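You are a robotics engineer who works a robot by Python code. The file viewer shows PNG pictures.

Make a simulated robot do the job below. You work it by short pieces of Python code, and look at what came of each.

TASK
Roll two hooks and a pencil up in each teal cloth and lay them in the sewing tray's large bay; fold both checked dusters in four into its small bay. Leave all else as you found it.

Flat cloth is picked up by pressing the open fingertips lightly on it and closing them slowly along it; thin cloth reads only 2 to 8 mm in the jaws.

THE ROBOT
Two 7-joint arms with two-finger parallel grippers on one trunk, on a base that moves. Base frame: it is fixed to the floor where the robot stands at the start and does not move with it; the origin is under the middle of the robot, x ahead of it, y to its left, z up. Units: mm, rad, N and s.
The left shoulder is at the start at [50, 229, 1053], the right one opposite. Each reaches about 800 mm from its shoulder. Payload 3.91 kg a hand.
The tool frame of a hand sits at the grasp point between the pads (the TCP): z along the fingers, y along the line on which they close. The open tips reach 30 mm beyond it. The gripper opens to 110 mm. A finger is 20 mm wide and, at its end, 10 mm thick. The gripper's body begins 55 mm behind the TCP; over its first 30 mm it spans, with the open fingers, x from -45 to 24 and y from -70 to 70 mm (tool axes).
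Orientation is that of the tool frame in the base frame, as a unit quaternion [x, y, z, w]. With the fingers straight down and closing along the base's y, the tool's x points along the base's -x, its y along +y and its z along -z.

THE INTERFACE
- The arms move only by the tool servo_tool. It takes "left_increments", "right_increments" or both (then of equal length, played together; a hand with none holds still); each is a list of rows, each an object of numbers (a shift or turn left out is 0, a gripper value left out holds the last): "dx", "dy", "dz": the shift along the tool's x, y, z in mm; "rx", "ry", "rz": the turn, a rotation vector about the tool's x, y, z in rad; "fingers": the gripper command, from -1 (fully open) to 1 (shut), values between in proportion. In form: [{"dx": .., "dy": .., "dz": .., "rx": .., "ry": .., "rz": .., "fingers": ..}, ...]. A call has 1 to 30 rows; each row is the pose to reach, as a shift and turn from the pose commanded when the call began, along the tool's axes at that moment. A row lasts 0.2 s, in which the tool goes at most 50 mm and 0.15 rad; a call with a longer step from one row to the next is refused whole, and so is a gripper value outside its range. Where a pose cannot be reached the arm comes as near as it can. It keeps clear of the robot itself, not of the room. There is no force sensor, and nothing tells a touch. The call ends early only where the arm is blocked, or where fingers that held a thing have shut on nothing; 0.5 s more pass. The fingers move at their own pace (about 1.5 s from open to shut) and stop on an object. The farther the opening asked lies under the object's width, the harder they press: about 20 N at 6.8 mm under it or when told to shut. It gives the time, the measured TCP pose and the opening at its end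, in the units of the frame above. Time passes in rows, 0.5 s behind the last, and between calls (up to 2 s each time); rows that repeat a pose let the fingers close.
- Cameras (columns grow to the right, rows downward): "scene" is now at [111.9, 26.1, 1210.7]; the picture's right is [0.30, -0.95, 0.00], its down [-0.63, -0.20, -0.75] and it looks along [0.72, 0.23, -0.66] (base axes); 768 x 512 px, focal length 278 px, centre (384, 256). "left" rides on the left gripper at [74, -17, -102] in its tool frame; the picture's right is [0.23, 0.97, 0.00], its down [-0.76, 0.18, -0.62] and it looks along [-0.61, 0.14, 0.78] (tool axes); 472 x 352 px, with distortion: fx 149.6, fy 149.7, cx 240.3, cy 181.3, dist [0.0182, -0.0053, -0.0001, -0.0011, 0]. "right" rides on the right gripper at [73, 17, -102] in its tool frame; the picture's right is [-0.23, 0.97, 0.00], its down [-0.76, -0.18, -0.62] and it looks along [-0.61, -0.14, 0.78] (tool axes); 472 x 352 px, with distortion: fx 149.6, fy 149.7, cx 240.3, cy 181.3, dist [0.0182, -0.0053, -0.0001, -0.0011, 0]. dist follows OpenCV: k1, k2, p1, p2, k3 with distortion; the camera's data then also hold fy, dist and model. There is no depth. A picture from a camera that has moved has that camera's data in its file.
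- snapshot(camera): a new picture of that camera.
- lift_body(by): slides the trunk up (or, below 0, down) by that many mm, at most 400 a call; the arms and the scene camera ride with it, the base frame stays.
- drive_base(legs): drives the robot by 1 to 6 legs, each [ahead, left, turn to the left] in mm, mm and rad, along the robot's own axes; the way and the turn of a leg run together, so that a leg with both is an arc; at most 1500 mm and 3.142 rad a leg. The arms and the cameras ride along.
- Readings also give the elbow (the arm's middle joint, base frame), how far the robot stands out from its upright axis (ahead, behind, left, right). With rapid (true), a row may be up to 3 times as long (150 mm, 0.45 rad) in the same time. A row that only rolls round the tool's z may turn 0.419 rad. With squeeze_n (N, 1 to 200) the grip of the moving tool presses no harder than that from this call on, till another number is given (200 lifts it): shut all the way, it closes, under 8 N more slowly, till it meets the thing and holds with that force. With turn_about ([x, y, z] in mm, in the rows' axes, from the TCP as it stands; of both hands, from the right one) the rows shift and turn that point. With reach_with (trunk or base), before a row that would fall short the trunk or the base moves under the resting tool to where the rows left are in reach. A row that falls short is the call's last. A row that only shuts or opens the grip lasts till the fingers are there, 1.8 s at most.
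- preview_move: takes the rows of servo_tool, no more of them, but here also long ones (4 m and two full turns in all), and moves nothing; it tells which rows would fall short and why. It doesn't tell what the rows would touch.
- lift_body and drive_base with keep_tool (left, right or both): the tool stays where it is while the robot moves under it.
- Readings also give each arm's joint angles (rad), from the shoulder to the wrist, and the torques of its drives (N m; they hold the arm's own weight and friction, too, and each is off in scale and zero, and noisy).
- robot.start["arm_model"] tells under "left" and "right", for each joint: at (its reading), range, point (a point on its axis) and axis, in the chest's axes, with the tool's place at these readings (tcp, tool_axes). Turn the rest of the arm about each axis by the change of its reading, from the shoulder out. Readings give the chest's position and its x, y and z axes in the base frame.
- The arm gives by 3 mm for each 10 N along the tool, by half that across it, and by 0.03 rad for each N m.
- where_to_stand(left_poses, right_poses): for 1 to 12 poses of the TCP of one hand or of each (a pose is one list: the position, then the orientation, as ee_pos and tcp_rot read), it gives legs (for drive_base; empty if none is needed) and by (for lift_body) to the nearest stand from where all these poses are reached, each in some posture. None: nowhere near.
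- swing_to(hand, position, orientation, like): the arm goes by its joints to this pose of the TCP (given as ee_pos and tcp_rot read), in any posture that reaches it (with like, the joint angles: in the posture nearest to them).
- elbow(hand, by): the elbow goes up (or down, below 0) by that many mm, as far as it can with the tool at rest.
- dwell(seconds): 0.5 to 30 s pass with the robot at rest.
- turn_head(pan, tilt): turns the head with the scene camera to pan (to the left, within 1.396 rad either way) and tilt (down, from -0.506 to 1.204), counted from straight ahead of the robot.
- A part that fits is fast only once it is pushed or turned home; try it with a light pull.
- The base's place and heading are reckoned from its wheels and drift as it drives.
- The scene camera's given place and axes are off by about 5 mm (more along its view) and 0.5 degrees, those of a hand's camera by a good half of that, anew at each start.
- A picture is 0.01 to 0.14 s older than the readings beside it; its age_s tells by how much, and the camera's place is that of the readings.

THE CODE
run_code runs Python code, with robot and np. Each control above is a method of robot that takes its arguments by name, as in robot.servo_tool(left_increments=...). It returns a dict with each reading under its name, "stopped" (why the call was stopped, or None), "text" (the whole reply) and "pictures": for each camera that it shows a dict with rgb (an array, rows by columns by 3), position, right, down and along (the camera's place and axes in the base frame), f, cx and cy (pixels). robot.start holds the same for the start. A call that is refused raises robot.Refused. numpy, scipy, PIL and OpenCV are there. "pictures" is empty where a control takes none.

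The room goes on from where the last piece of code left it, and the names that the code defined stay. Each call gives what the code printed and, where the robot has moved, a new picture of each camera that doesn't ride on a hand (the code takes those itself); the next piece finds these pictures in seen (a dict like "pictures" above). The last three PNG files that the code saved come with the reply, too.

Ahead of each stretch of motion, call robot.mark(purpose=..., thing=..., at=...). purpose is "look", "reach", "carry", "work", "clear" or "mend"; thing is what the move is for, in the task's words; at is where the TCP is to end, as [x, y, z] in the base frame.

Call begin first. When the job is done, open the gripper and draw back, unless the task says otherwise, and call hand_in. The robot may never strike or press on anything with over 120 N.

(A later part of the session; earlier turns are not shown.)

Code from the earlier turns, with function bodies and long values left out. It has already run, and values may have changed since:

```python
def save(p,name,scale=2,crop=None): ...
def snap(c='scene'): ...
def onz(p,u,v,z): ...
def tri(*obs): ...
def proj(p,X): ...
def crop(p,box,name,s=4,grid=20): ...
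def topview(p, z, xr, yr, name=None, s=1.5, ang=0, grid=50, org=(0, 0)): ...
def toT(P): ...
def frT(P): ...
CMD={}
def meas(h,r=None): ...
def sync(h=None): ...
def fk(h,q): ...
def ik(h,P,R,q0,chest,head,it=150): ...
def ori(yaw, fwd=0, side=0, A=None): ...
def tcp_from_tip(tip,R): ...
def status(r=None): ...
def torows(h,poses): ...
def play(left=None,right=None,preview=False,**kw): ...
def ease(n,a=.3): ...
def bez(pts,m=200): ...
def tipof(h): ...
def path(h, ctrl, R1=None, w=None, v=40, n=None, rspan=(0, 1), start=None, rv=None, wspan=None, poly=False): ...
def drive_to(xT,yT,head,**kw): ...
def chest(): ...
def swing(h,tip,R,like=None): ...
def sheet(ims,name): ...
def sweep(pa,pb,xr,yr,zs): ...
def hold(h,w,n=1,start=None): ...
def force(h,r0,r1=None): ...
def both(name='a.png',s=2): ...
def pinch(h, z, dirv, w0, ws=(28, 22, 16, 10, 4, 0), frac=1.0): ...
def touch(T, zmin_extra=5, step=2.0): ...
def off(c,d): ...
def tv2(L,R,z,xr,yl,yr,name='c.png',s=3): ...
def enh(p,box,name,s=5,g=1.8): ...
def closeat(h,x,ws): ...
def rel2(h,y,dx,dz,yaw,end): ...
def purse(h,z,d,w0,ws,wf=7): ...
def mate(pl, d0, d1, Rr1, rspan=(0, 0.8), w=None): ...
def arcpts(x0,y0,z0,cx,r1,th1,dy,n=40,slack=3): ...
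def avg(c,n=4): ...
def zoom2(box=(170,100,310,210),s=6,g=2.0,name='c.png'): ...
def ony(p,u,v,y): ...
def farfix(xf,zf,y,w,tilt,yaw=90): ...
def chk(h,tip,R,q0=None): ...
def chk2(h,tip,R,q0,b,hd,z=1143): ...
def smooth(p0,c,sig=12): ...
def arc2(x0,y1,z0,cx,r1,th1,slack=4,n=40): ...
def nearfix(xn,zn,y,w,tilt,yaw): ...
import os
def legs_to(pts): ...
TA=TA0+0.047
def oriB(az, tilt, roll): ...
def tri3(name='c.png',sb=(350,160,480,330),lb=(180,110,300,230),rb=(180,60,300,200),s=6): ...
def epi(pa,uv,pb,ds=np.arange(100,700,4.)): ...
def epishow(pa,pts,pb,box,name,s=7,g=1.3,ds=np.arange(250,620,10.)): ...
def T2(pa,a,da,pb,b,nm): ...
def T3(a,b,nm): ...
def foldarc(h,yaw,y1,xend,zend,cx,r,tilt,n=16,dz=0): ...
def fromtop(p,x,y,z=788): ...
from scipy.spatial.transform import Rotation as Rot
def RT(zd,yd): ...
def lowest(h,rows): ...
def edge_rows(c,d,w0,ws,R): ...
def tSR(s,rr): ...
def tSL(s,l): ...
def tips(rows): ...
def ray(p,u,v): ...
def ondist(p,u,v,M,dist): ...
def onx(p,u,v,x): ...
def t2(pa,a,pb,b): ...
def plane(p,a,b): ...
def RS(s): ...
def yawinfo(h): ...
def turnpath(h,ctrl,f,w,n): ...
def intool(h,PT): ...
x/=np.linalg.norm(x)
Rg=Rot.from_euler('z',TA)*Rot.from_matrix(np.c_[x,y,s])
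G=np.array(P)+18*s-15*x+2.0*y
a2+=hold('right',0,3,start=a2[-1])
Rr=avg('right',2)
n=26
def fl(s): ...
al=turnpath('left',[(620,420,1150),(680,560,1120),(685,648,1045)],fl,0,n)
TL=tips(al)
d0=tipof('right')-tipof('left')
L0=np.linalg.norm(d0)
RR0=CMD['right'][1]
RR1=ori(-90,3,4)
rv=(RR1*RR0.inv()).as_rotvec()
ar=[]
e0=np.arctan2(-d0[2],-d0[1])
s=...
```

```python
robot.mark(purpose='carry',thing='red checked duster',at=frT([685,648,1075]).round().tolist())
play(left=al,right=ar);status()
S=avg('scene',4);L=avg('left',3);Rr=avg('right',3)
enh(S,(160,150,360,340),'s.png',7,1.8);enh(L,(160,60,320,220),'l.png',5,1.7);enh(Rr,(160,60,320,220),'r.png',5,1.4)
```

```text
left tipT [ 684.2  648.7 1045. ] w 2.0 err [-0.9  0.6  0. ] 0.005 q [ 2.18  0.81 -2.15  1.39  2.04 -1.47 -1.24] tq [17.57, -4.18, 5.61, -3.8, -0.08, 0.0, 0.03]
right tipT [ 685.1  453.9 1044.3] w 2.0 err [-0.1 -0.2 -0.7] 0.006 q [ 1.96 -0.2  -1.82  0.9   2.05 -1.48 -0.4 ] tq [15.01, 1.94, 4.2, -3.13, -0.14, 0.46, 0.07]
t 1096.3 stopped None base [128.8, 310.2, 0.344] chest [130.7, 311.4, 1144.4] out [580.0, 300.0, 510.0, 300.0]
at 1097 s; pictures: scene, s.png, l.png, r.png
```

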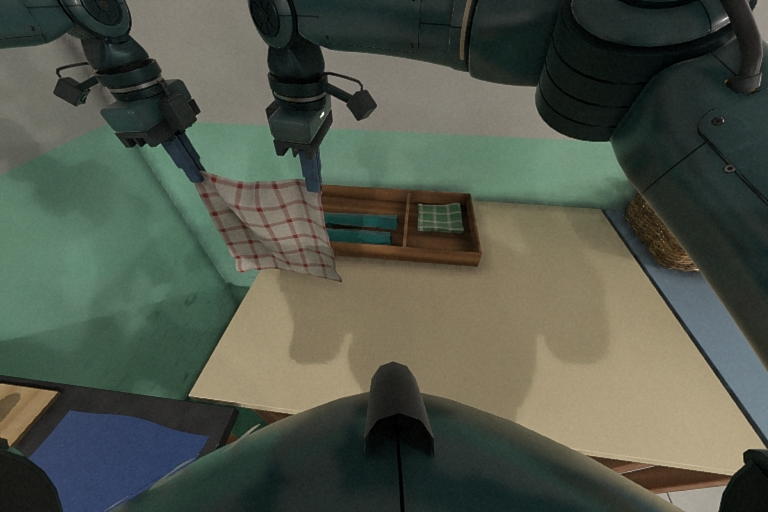

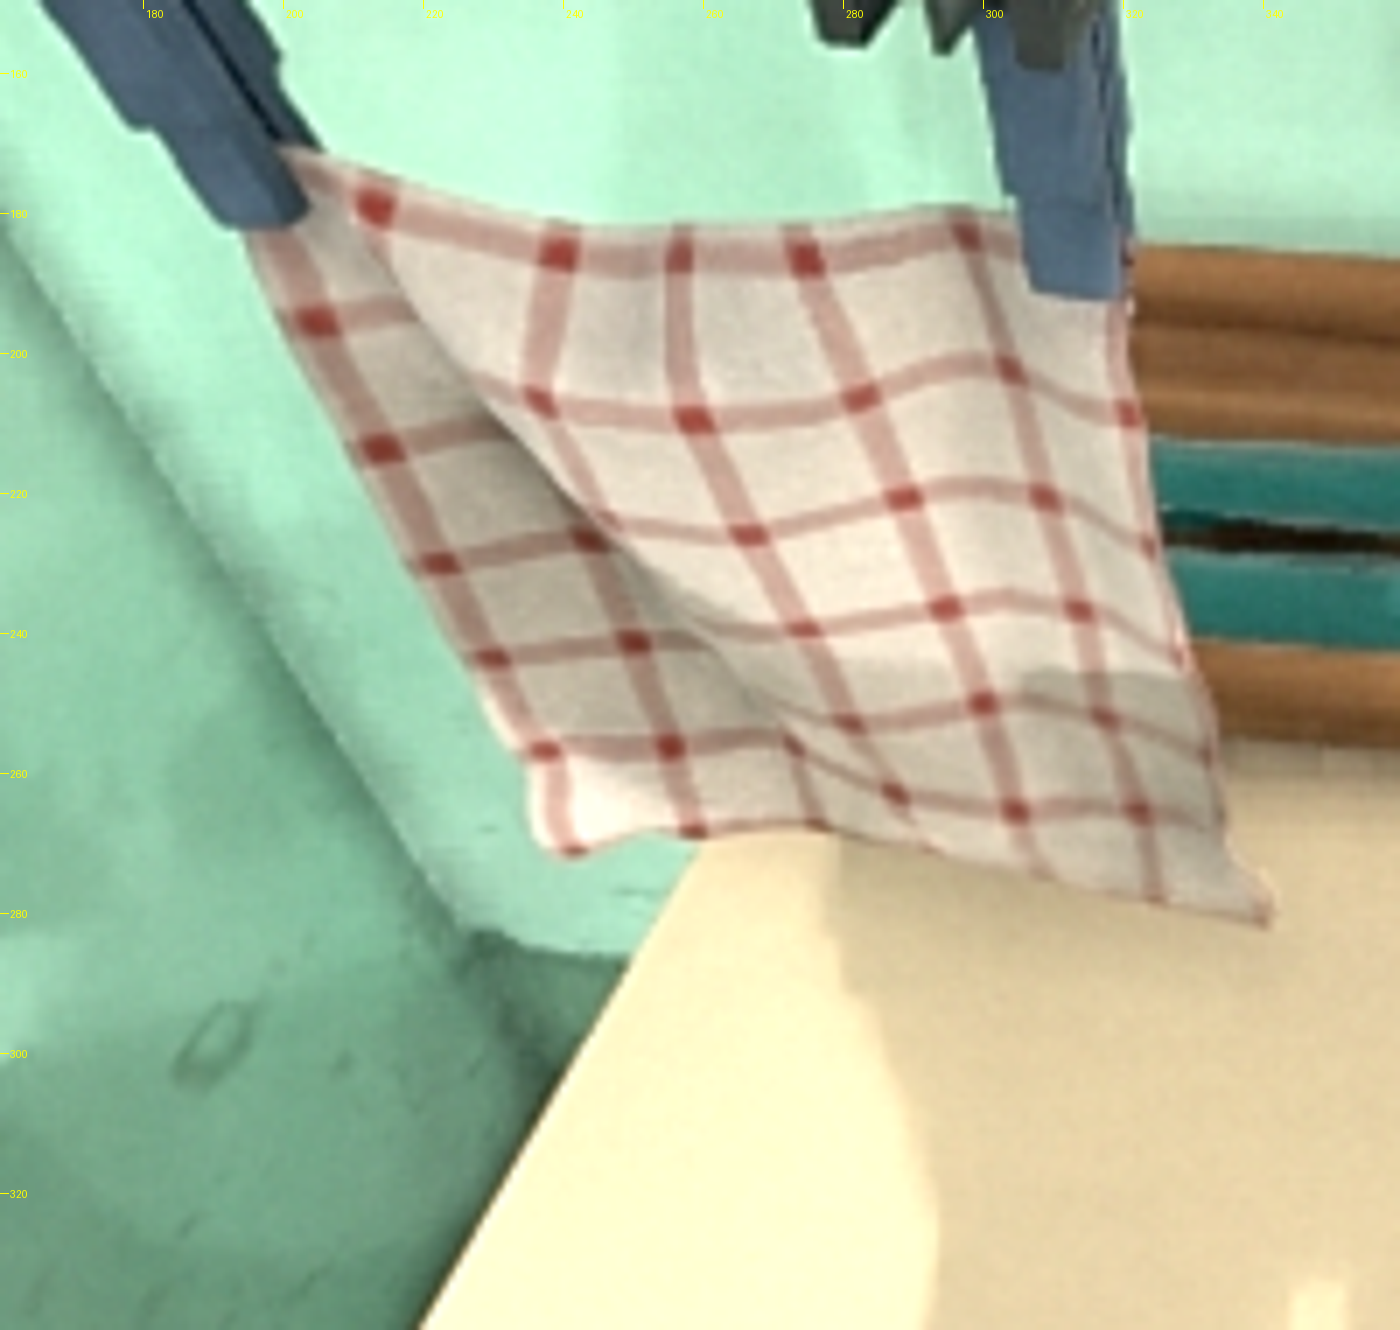

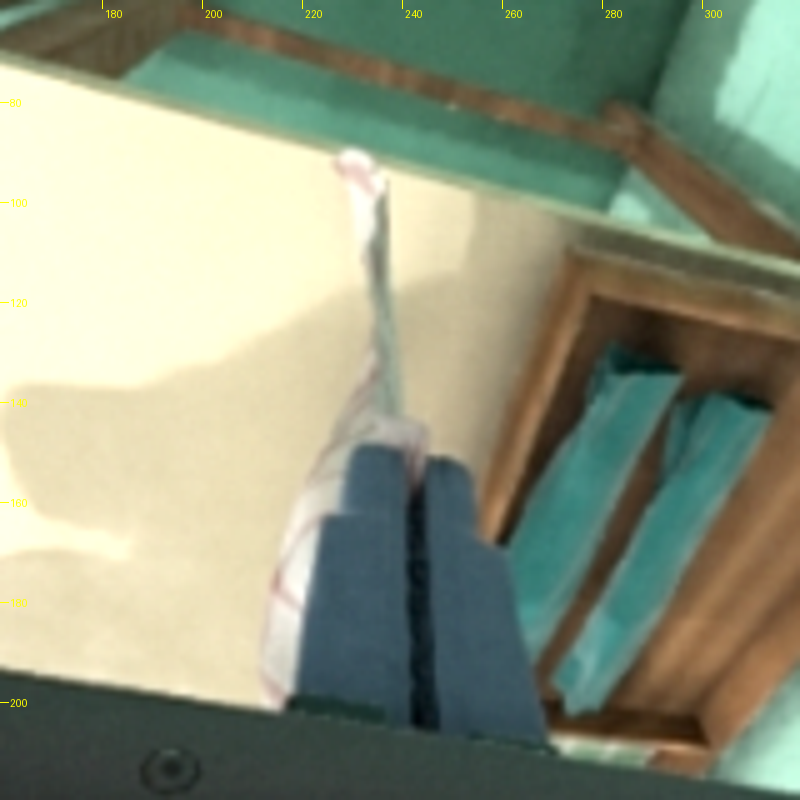

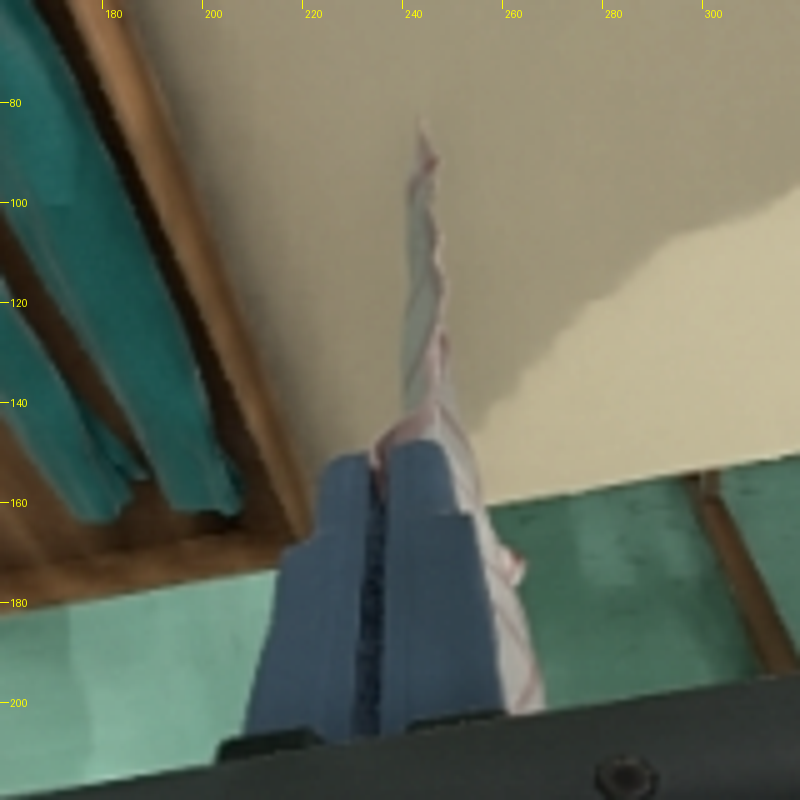

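```python
def onx(p,uv,xT):
    o=np.array(p['position'],float);q=onz(p,uv[0],uv[1],700.)
    a=toT(o);b=toT(q);t=(xT-a[0])/(b[0]-a[0]);return a+t*(b-a)
for uv in [(204.5,195.5),(214,213.5),(222.3,230),(229.7,243.5),(237.3,256.5),(241,271),(213,179),(239.5,186),(256.5,186),(274.5,186),(297.5,183),(321,208.5),(341,281),(325,278),(258.5,268.5)]:
    print(uv,onx(S,uv,686).round())
print(tSL((241,271),(229,93)),tSR((341,281),(244,84)))
```

```text
(204.5, 195.5) [ 686.  655. 1017.]
(214, 213.5) [686. 655. 978.]
(222.3, 230) [686. 657. 937.]
(229.7, 243.5) [686. 656. 901.]
(237.3, 256.5) [686. 655. 862.]
(241, 271) [686. 666. 813.]
(213, 179) [ 686.  622. 1052.]
(239.5, 186) [ 686.  580. 1042.]
(256.5, 186) [ 686.  549. 1044.]
(274.5, 186) [ 686.  517. 1047.]
(297.5, 183) [ 686.  476. 1055.]
(321, 208.5) [ 686.  444. 1008.]
(341, 281) [686. 431. 811.]
(325, 278) [686. 467. 817.]
(258.5, 268.5) [686. 619. 828.]
([667.0, 654.0, 826.0], 1.0) ([681.0, 435.0, 813.0], 1.1)
at 1097 s; pictures: none, as the robot has not moved
```

```python
for uv in [(257,271),(240,301),(222,331),(190,396)]: print(toT(onz(S,uv[0],uv[1],779)).round(1))
for uv in [(170,74),(200,83),(260,98)]: print('L',toT(onz(L,uv[0],uv[1],778)).round(1))
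al=path('left',[(692,651,1032)],ori(90,3,-4),n=4)
ar=path('right',[(692,444,1035)],ori(-90,3,4),n=4)
play(left=al,right=ar);status()
S=avg('scene',4);L=avg('left',3);Rr=avg('right',3)
enh(S,(160,150,360,340),'s.png',7,1.8);enh(L,(160,60,320,220),'l.png',5,1.7);enh(Rr,(160,60,320,220),'r.png',5,1.4)
```

```text
[717.3 653.2 779. ]
[627.8 652.2 779. ]
[553.  653.4 779. ]
[428.4 643.3 779. ]
L [541.1 649.7 778. ]
L [603.  647.8 778. ]
L [741.9 649.  778. ]
left tipT [ 691.4  651.8 1032.2] w 2.0 err [-0.6  0.7  0.2] 0.003 q [ 2.15  0.8  -2.15  1.36  2.03 -1.45 -1.26] tq [17.5, -4.81, 5.75, -3.73, 0.04, 0.21, 0.06]
right tipT [ 691.6  443.5 1035.5] w 2.0 err [-0.5 -0.6  0.5] 0.006 q [ 1.97 -0.18 -1.86  0.93  2.07 -1.44 -0.41] tq [15.29, 2.16, 4.74, -3.62, -0.12, 0.31, 0.07]
t 1098.5 stopped None base [128.8, 310.2, 0.344] chest [130.7, 311.4, 1143.3] out [590.0, 300.0, 510.0, 300.0]
at 1099 s; pictures: scene, s.png, l.png, r.png
```

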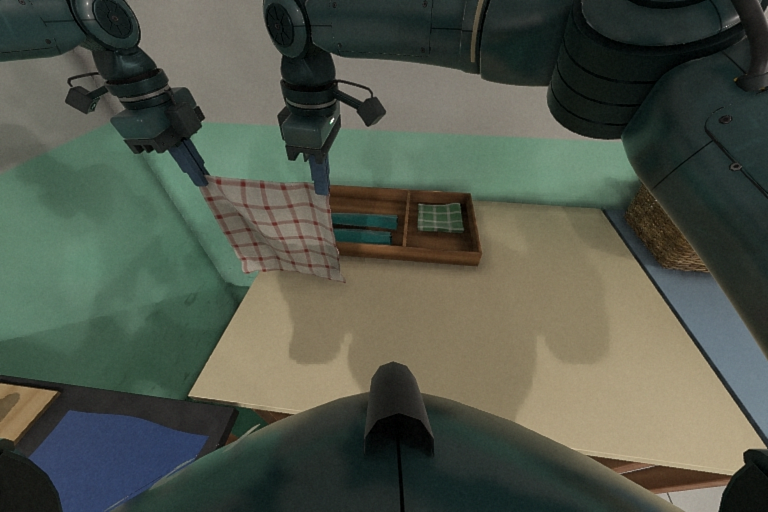

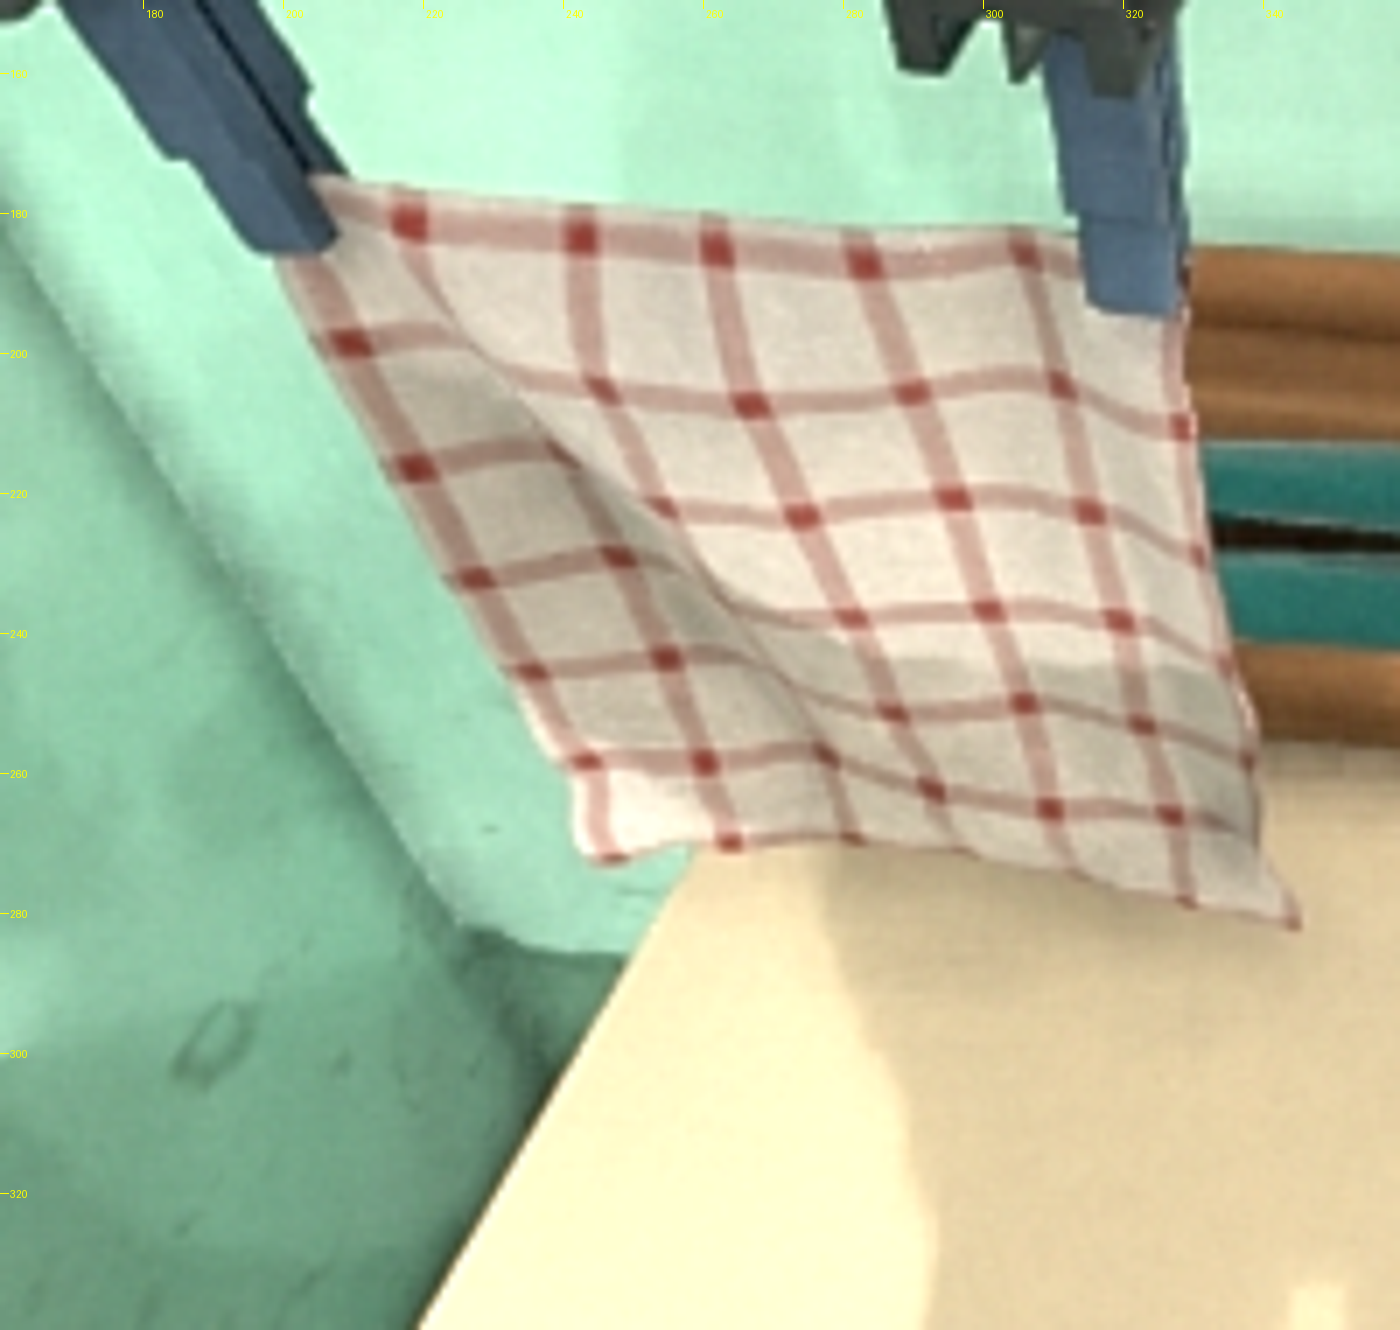

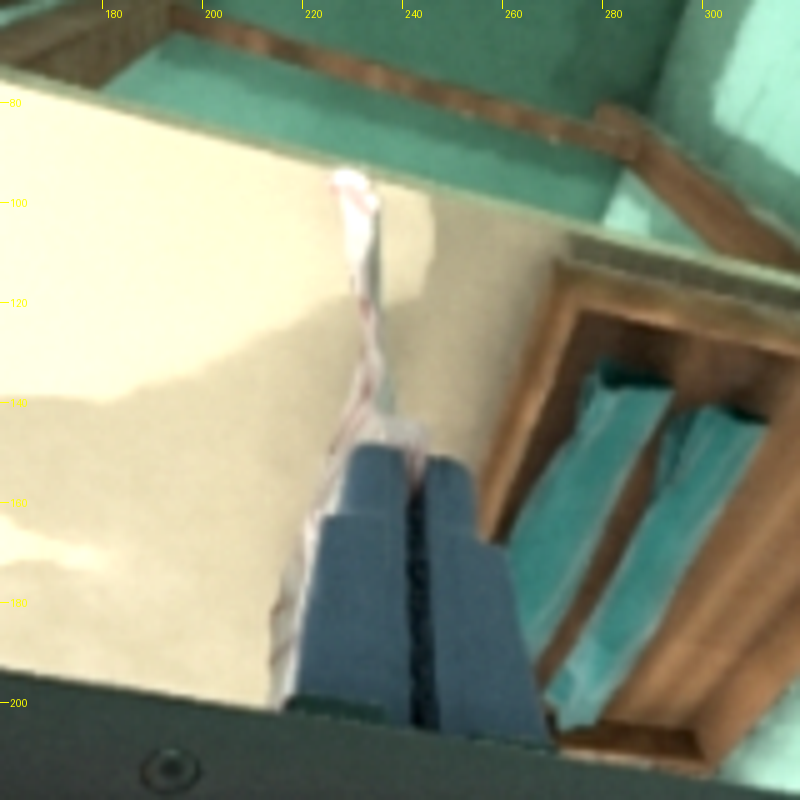

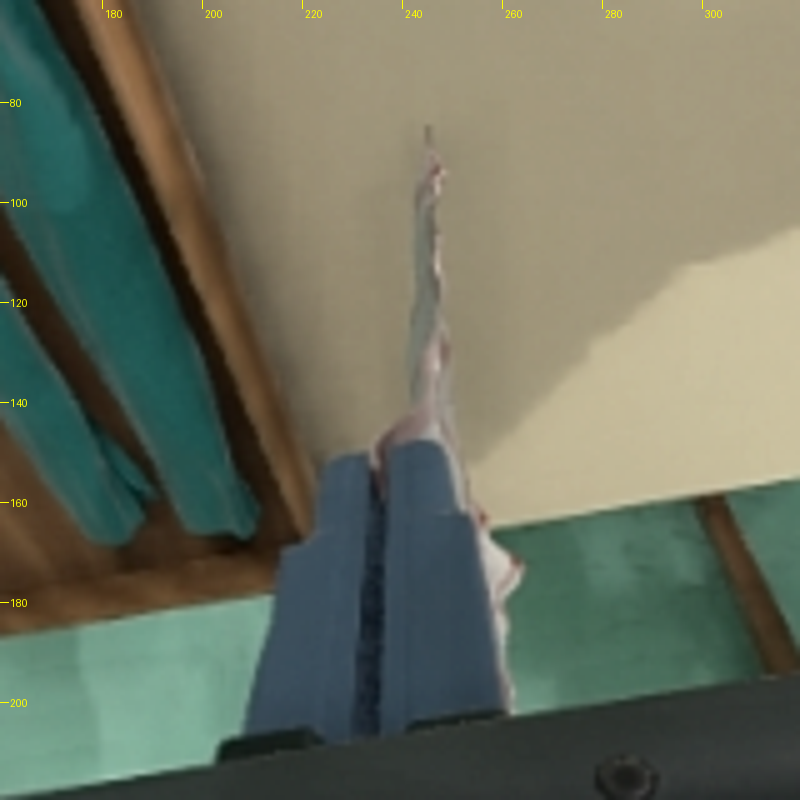

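```python
L2=dict(L);L2['rgb']=np.clip(L['rgb']*1.1,0,255).astype(np.uint8)
topview(L2,778,(420,820),(560,720),'tl.png',s=2.5,ang=TA,grid=20)
S2=dict(S);S2['rgb']=np.clip(S['rgb']*1.4,0,255).astype(np.uint8)
topview(S2,779,(400,800),(560,720),'ts.png',s=2.5,ang=TA,grid=20)
sheet(['tl.png','ts.png'],'c.png');os.remove('tl.png');os.remove('ts.png')
print(tSL((245,272),(227.5,94)),tSR((345,282),(245,85)),tSL((243.5,258.5),(234,100)))
```

```text
([673.0, 654.0, 813.0], 0.4) ([686.0, 428.0, 803.0], 1.8) ([686.0, 653.0, 843.0], 0.9)
at 1099 s; pictures: c.png
```

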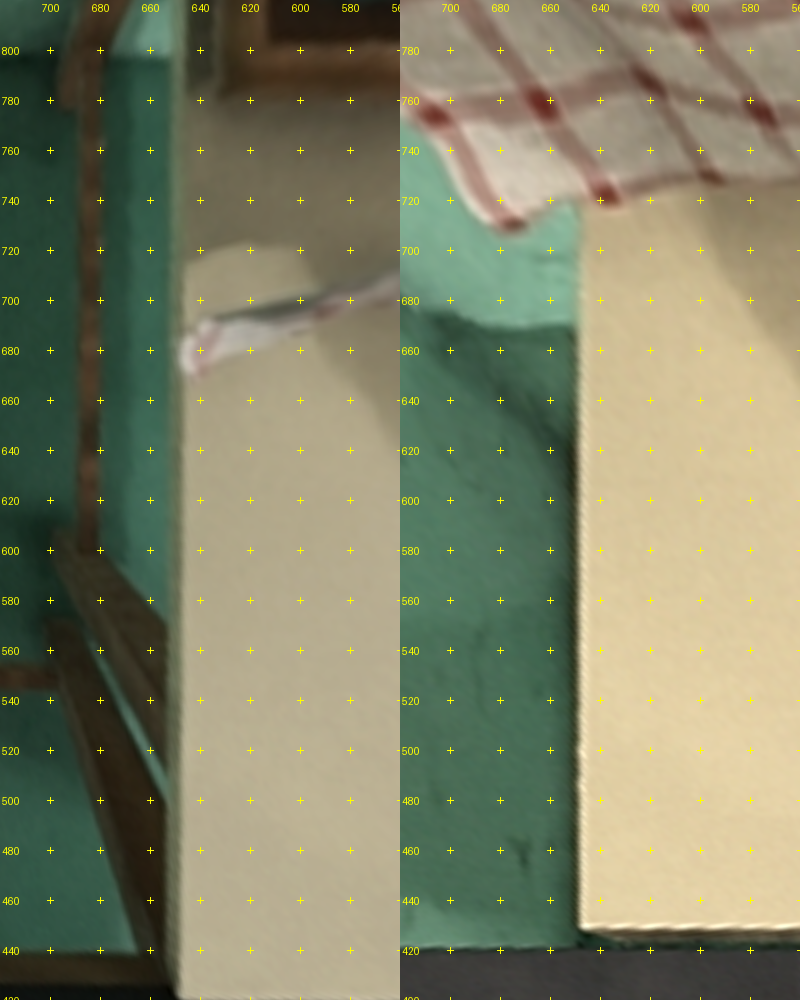

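```python
YL,YR=656.5,448.5
def pair(xz,fwd,n,dzr=3,poly=False,w=None,sl=-4,sr=4,startl=None,startr=None):
    al=path('left',[(x,YL,z) for x,z in xz],ori(90,fwd,sl),n=n,poly=poly,w=w,start=startl)
    ar=path('right',[(x,YR,z+dzr) for x,z in xz],ori(-90,fwd,sr),n=n,poly=poly,w=w,start=startr)
    return al,ar
al,ar=pair([(685,1012),(630,1000),(600,965),(560,920)],11,12)
print(tips(al).round())
r=play(left=al,right=ar,preview=True)
if 'every row' in r['text']:
    robot.mark(purpose='work',thing='red checked duster',at=frT([560,YL,950]).round().tolist())
    play(left=al,right=ar);status()
    S=avg('scene',3);L=avg('left',3);Rr=avg('right',3)
    enh(S,(120,190,360,350),'s.png',6,1.6);enh(L,(180,60,380,220),'l.png',5,1.3);enh(Rr,(100,60,300,220),'r.png',5,1.4)
```

```text
[[ 689.  652. 1027.]
 [ 682.  654. 1020.]
 [ 669.  655. 1012.]
 [ 653.  656. 1002.]
 [ 637.  656.  992.]
 [ 622.  656.  981.]
 [ 608.  656.  969.]
 [ 594.  656.  957.]
 [ 581.  656.  943.]
 [ 570.  656.  932.]
 [ 564.  656.  924.]
 [ 560.  657.  920.]]
every row is in reach
left tipT [559.9 656.8 920. ] w 2.0 err [0.  0.4 0. ] 0.007 q [ 2.09  1.36 -2.17  2.08  1.57 -1.25 -1.  ] tq [9.98, -4.77, 5.86, 0.08, -0.15, 0.22, 0.13]
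right tipT [560.  448.4 922.4] w 2.0 err [ 0.1  0.1 -0.6] 0.006 q [ 2.03 -0.2  -2.    1.61  1.84 -1.05  0.23] tq [12.21, 3.7, 4.85, -2.53, -0.33, 0.42, 0.13]
t 1101.7 stopped None base [128.8, 310.2, 0.344] chest [130.8, 311.4, 1143.1] out [450.0, 300.0, 600.0, 300.0]
at 1102 s; pictures: scene, s.png, l.png, r.png
```

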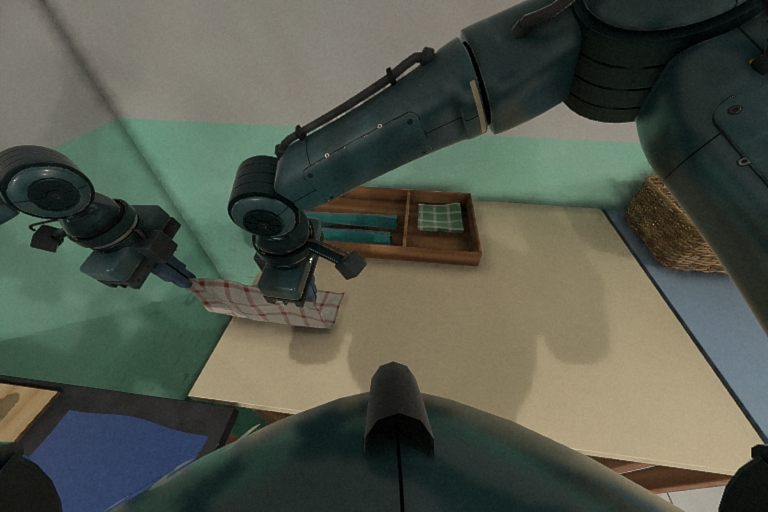

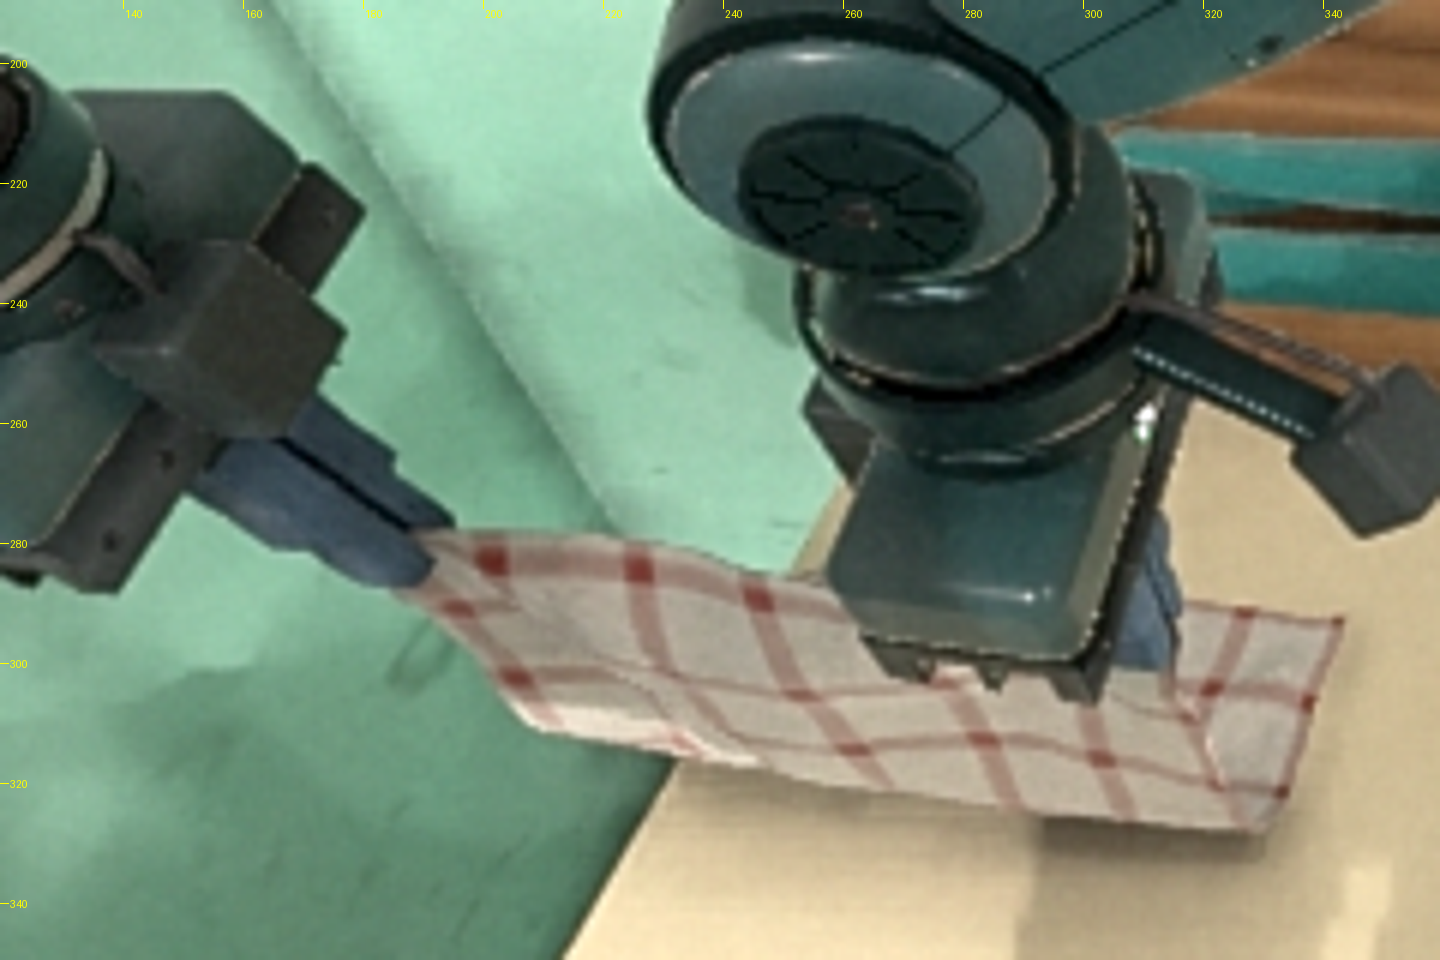

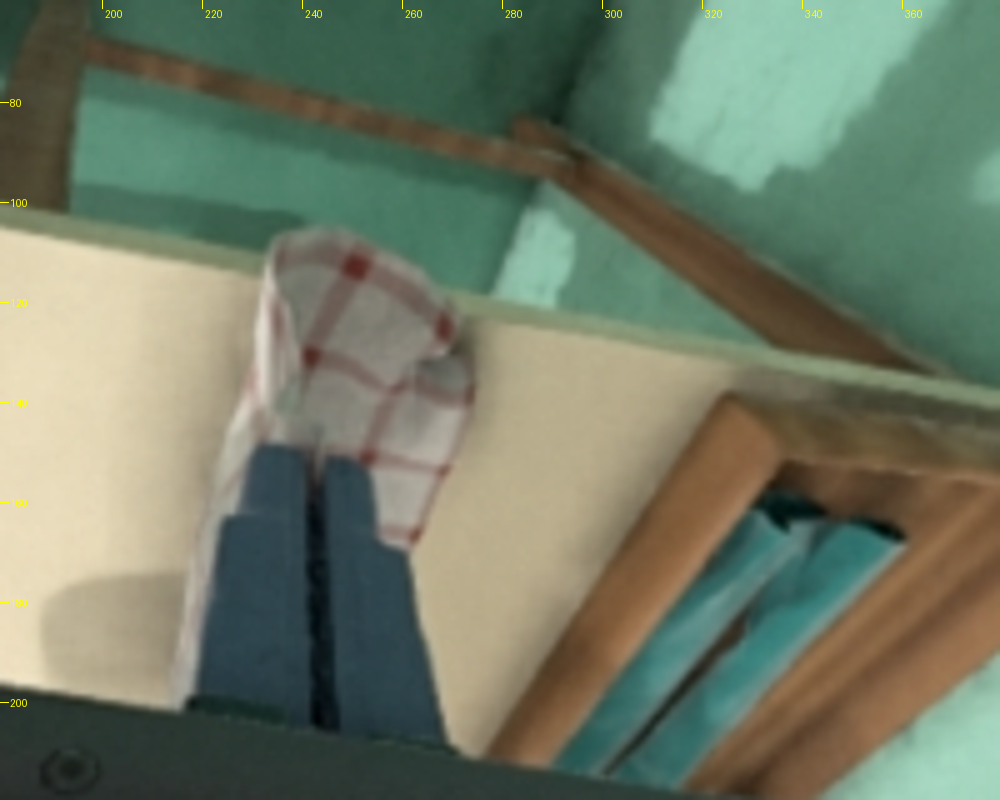

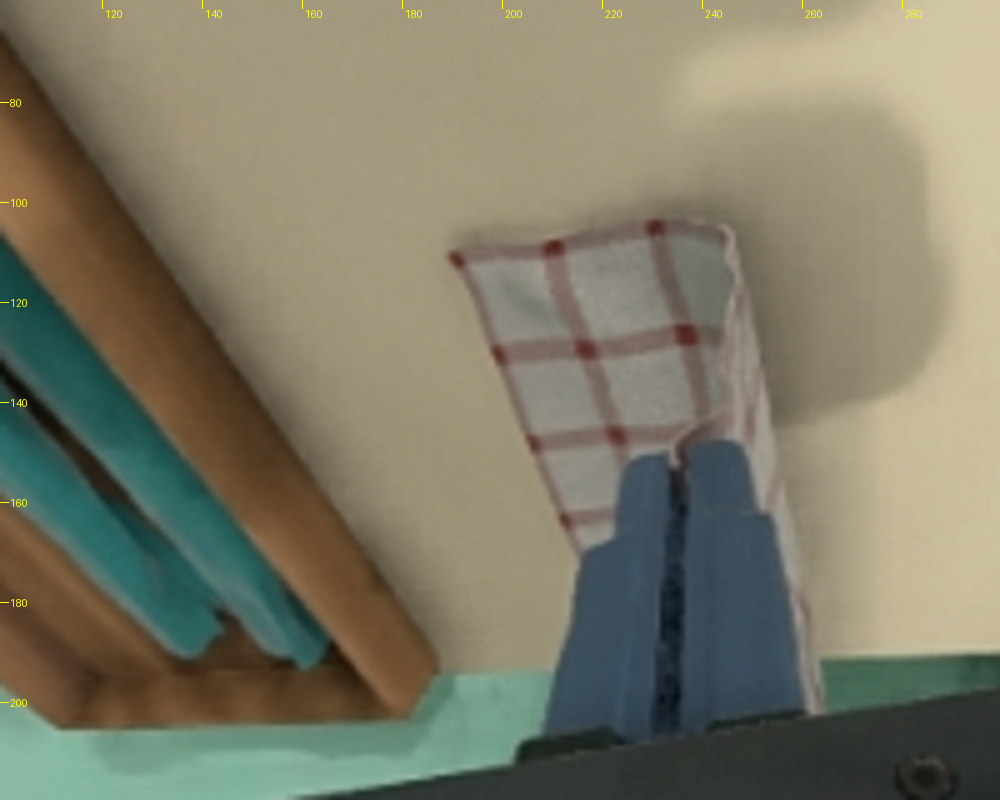

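```python
L=avg('left',8)
enh(L,(220,95,290,175),'l.png',13,1.4)
L2=dict(L);L2['rgb']=np.clip(L['rgb']*1.4,0,255).astype(np.uint8)
topview(L2,781,(540,720),(500,700),'tl.png',s=5,ang=TA,grid=20)
R2=dict(Rr);R2['rgb']=np.clip(Rr['rgb']*1.4,0,255).astype(np.uint8)
topview(R2,783,(540,720),(400,600),'tr.png',s=4,ang=TA,grid=20);
```

```text
at 1102 s; pictures: l.png, tl.png, tr.png
```

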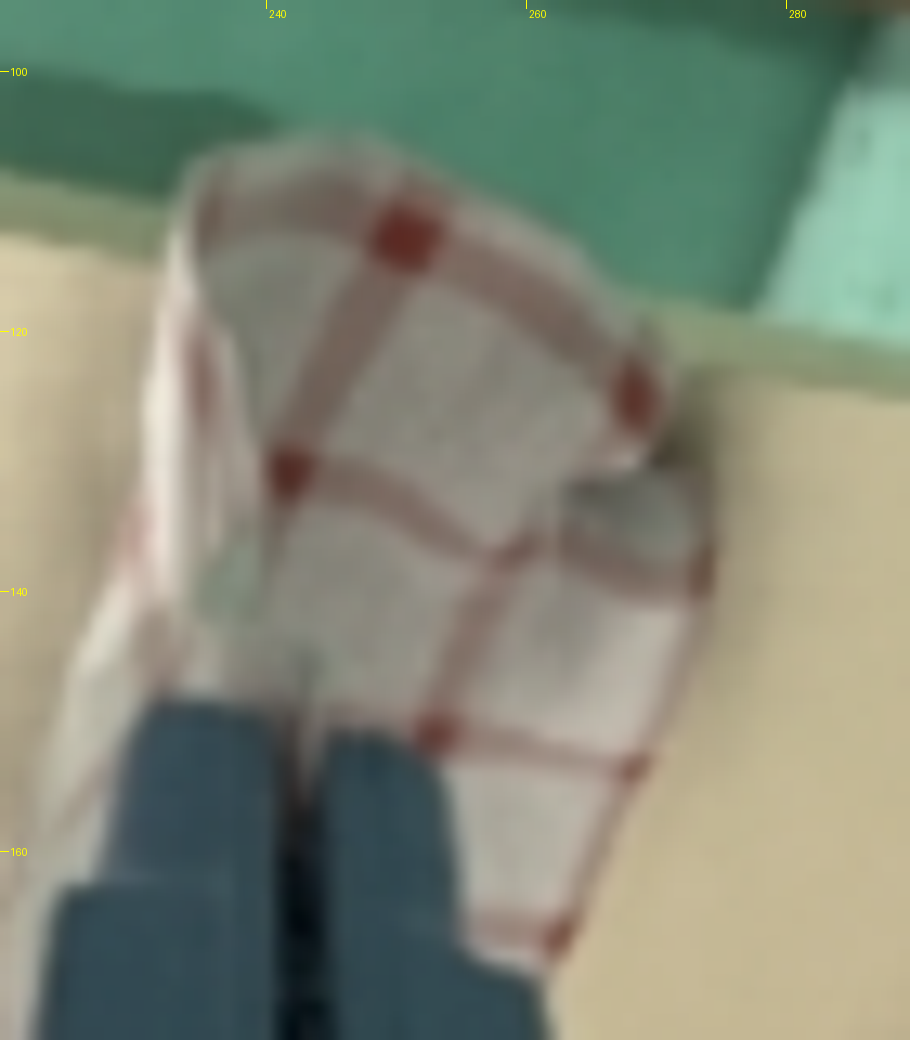

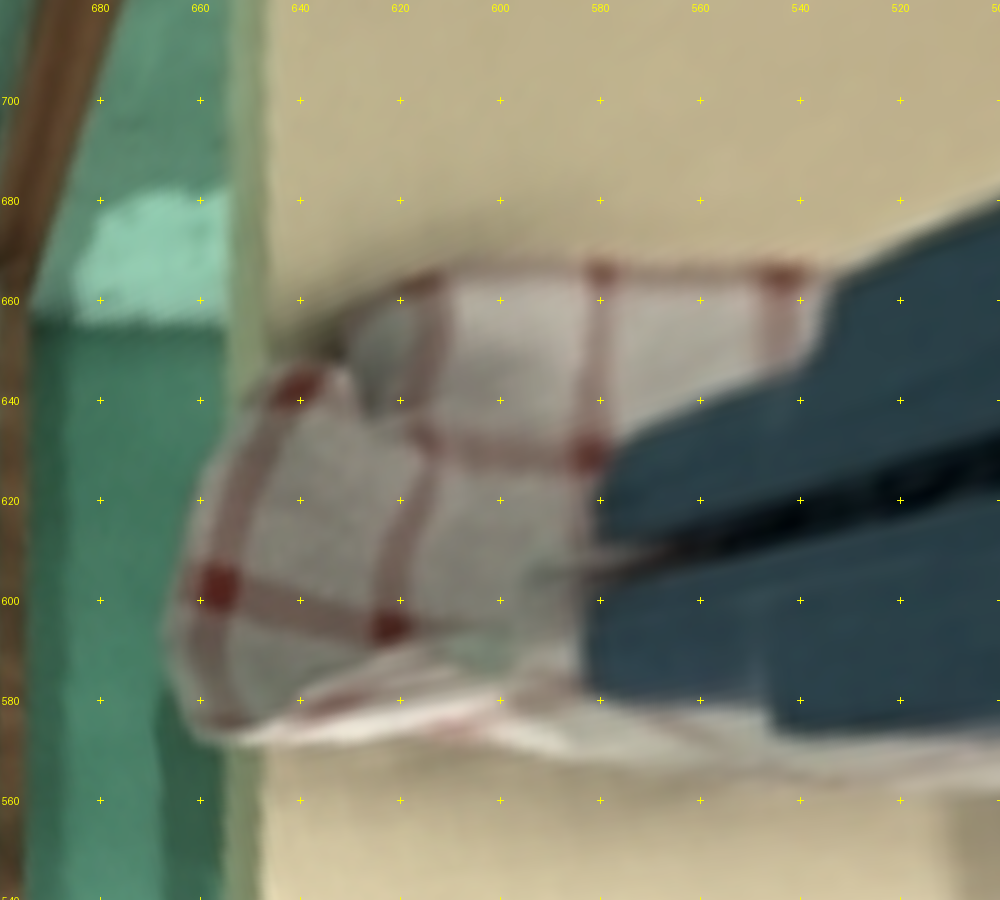

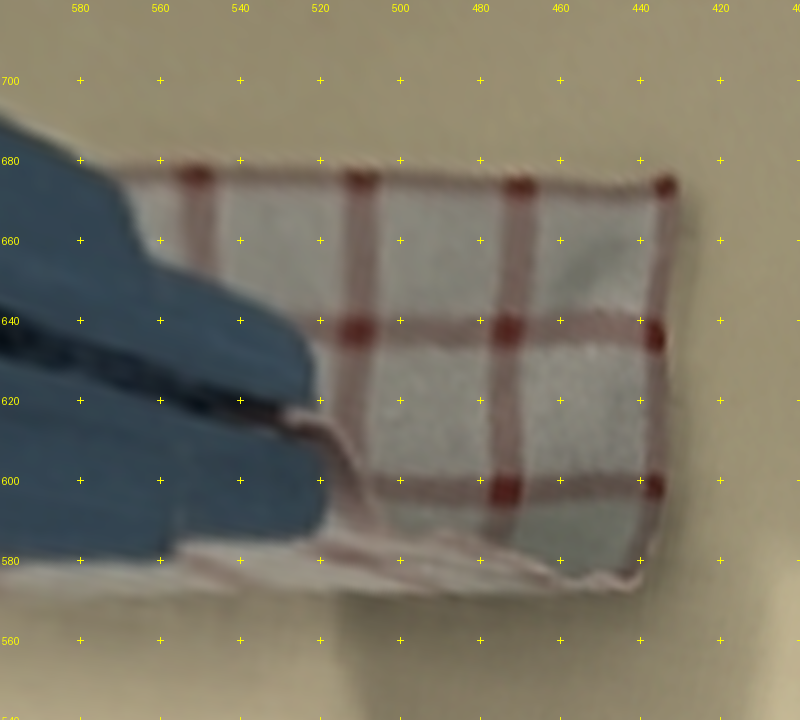

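```python
al,ar=pair([(545,980),(520,1034)],5,7)
bl,br=pair([(545,1011),(620,940)],4,8,poly=True,startl=al[-1],startr=ar[-1])
cl,cr=pair([(712,848)],4,6,poly=True,startl=bl[-1],startr=br[-1])
r=play(left=al+bl+cl,right=ar+br+cr,preview=True)
if 'every row' in r['text']:
    robot.mark(purpose='mend',thing='red checked duster',at=frT([520,YL,1064]).round().tolist())
    play(left=al,right=ar);status()
    S=avg('scene',3);L=avg('left',3);Rr=avg('right',3)
    enh(S,(60,170,360,400),'s.png',4,1.6);enh(L,(160,60,320,220),'l.png',5,1.3);enh(Rr,(160,60,320,220),'r.png',5,1.4)
```

```text
every row is in reach
left tipT [ 519.7  657.2 1034. ] w 2.0 err [-0.3  0.8 -0. ] 0.006 q [ 2.28  1.39 -1.96  2.07  1.84 -1.66 -1.  ] tq [8.82, -6.93, 5.36, -2.5, -0.01, 0.27, 0.12]
right tipT [ 520.2  448.3 1036.8] w 2.0 err [ 0.2 -0.3 -0.2] 0.003 q [ 2.18 -0.11 -1.77  1.59  2.09 -1.28  0.14] tq [10.56, 4.24, 5.19, -3.52, -0.2, 0.39, 0.03]
t 1103.6 stopped None base [128.8, 310.2, 0.344] chest [131.0, 311.5, 1142.8] out [420.0, 300.0, 600.0, 300.0]
at 1105 s; pictures: scene, s.png, l.png, r.png
```

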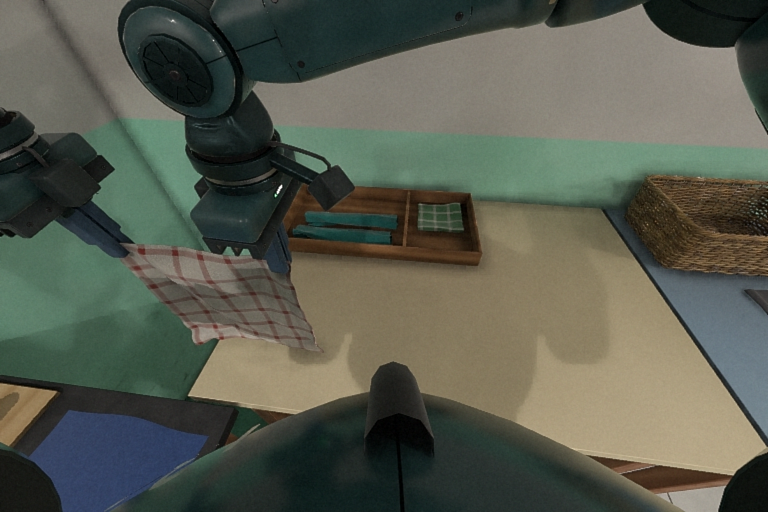

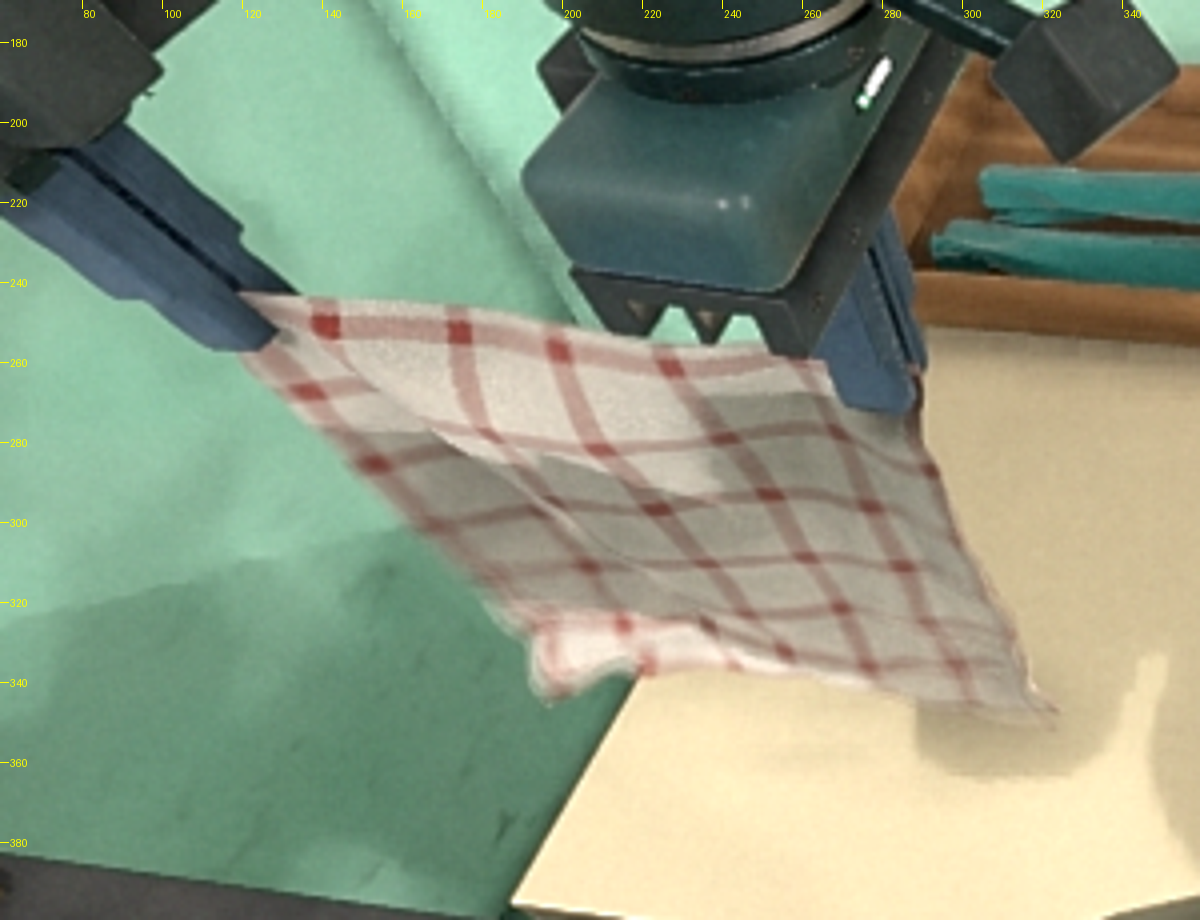

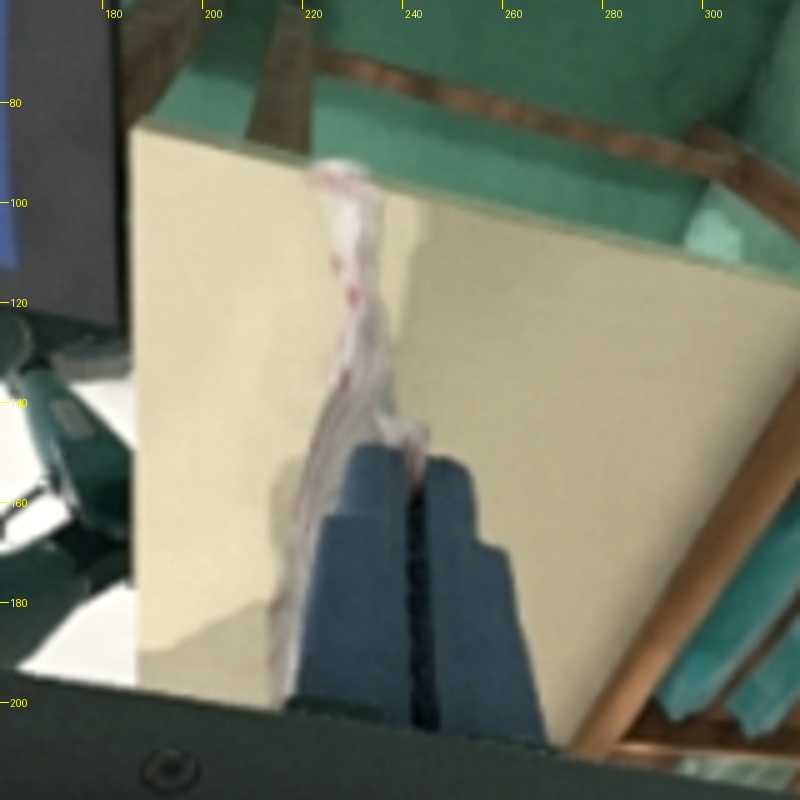

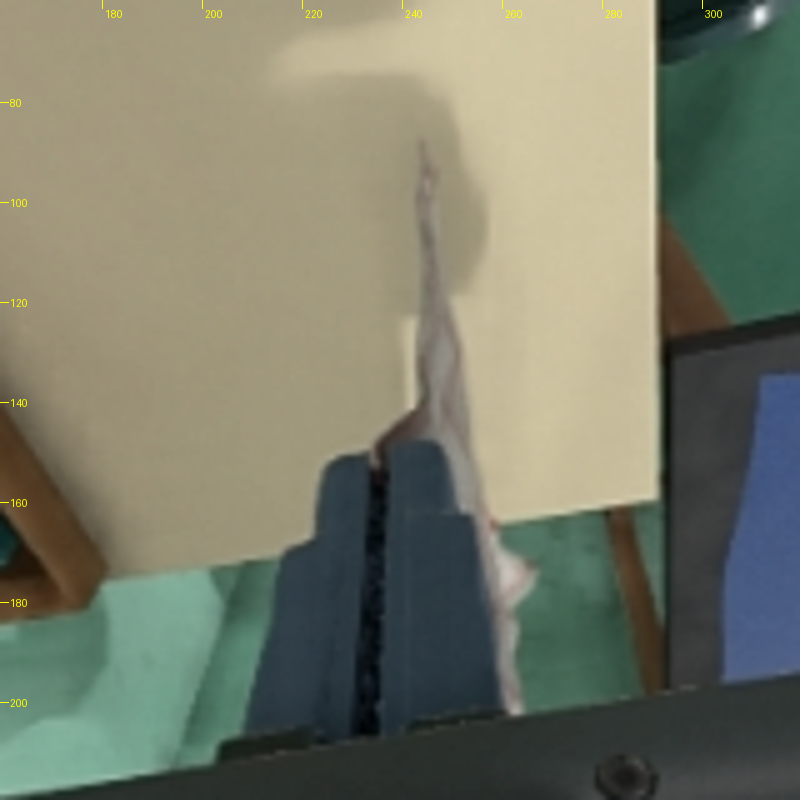

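```python
YL,YR=658.5,450.5
al,ar=pair([(540,1012),(580,992),(610,955),(660,905)],3,12)
print(tips(al).round())
robot.mark(purpose='work',thing='red checked duster',at=frT([660,YL,935]).round().tolist())
play(left=al,right=ar);status()
S=avg('scene',3);L=avg('left',3);Rr=avg('right',3)
enh(S,(160,220,380,380),'s.png',6,1.5);enh(L,(140,60,300,220),'l.png',6,1.3);enh(Rr,(180,60,340,220),'r.png',5,1.4)
```

```text
[[ 524.  657. 1030.]
 [ 533.  657. 1022.]
 [ 546.  658. 1011.]
 [ 562.  658.  999.]
 [ 578.  658.  986.]
 [ 593.  658.  972.]
 [ 608.  658.  958.]
 [ 622.  658.  944.]
 [ 636.  658.  929.]
 [ 648.  658.  917.]
 [ 656.  658.  909.]
 [ 660.  658.  905.]]
left tipT [659.4 658.9 904.6] w 2.0 err [-0.7  0.5 -0.4] 0.006 q [ 1.88  0.97 -2.07  1.57  1.79 -1.25 -1.17] tq [16.21, -2.73, 6.12, -1.95, -0.02, 0.27, 0.08]
right tipT [659.5 450.  907.7] w 2.0 err [-0.5 -0.5 -0.3] 0.001 q [ 1.8  -0.17 -1.98  1.14  1.94 -1.2  -0.24] tq [15.52, 1.59, 4.97, -2.04, -0.15, 0.45, 0.12]
t 1107.8 stopped None base [128.8, 310.2, 0.344] chest [130.8, 311.5, 1143.2] out [560.0, 300.0, 540.0, 300.0]
at 1108 s; pictures: scene, s.png, l.png, r.png
```

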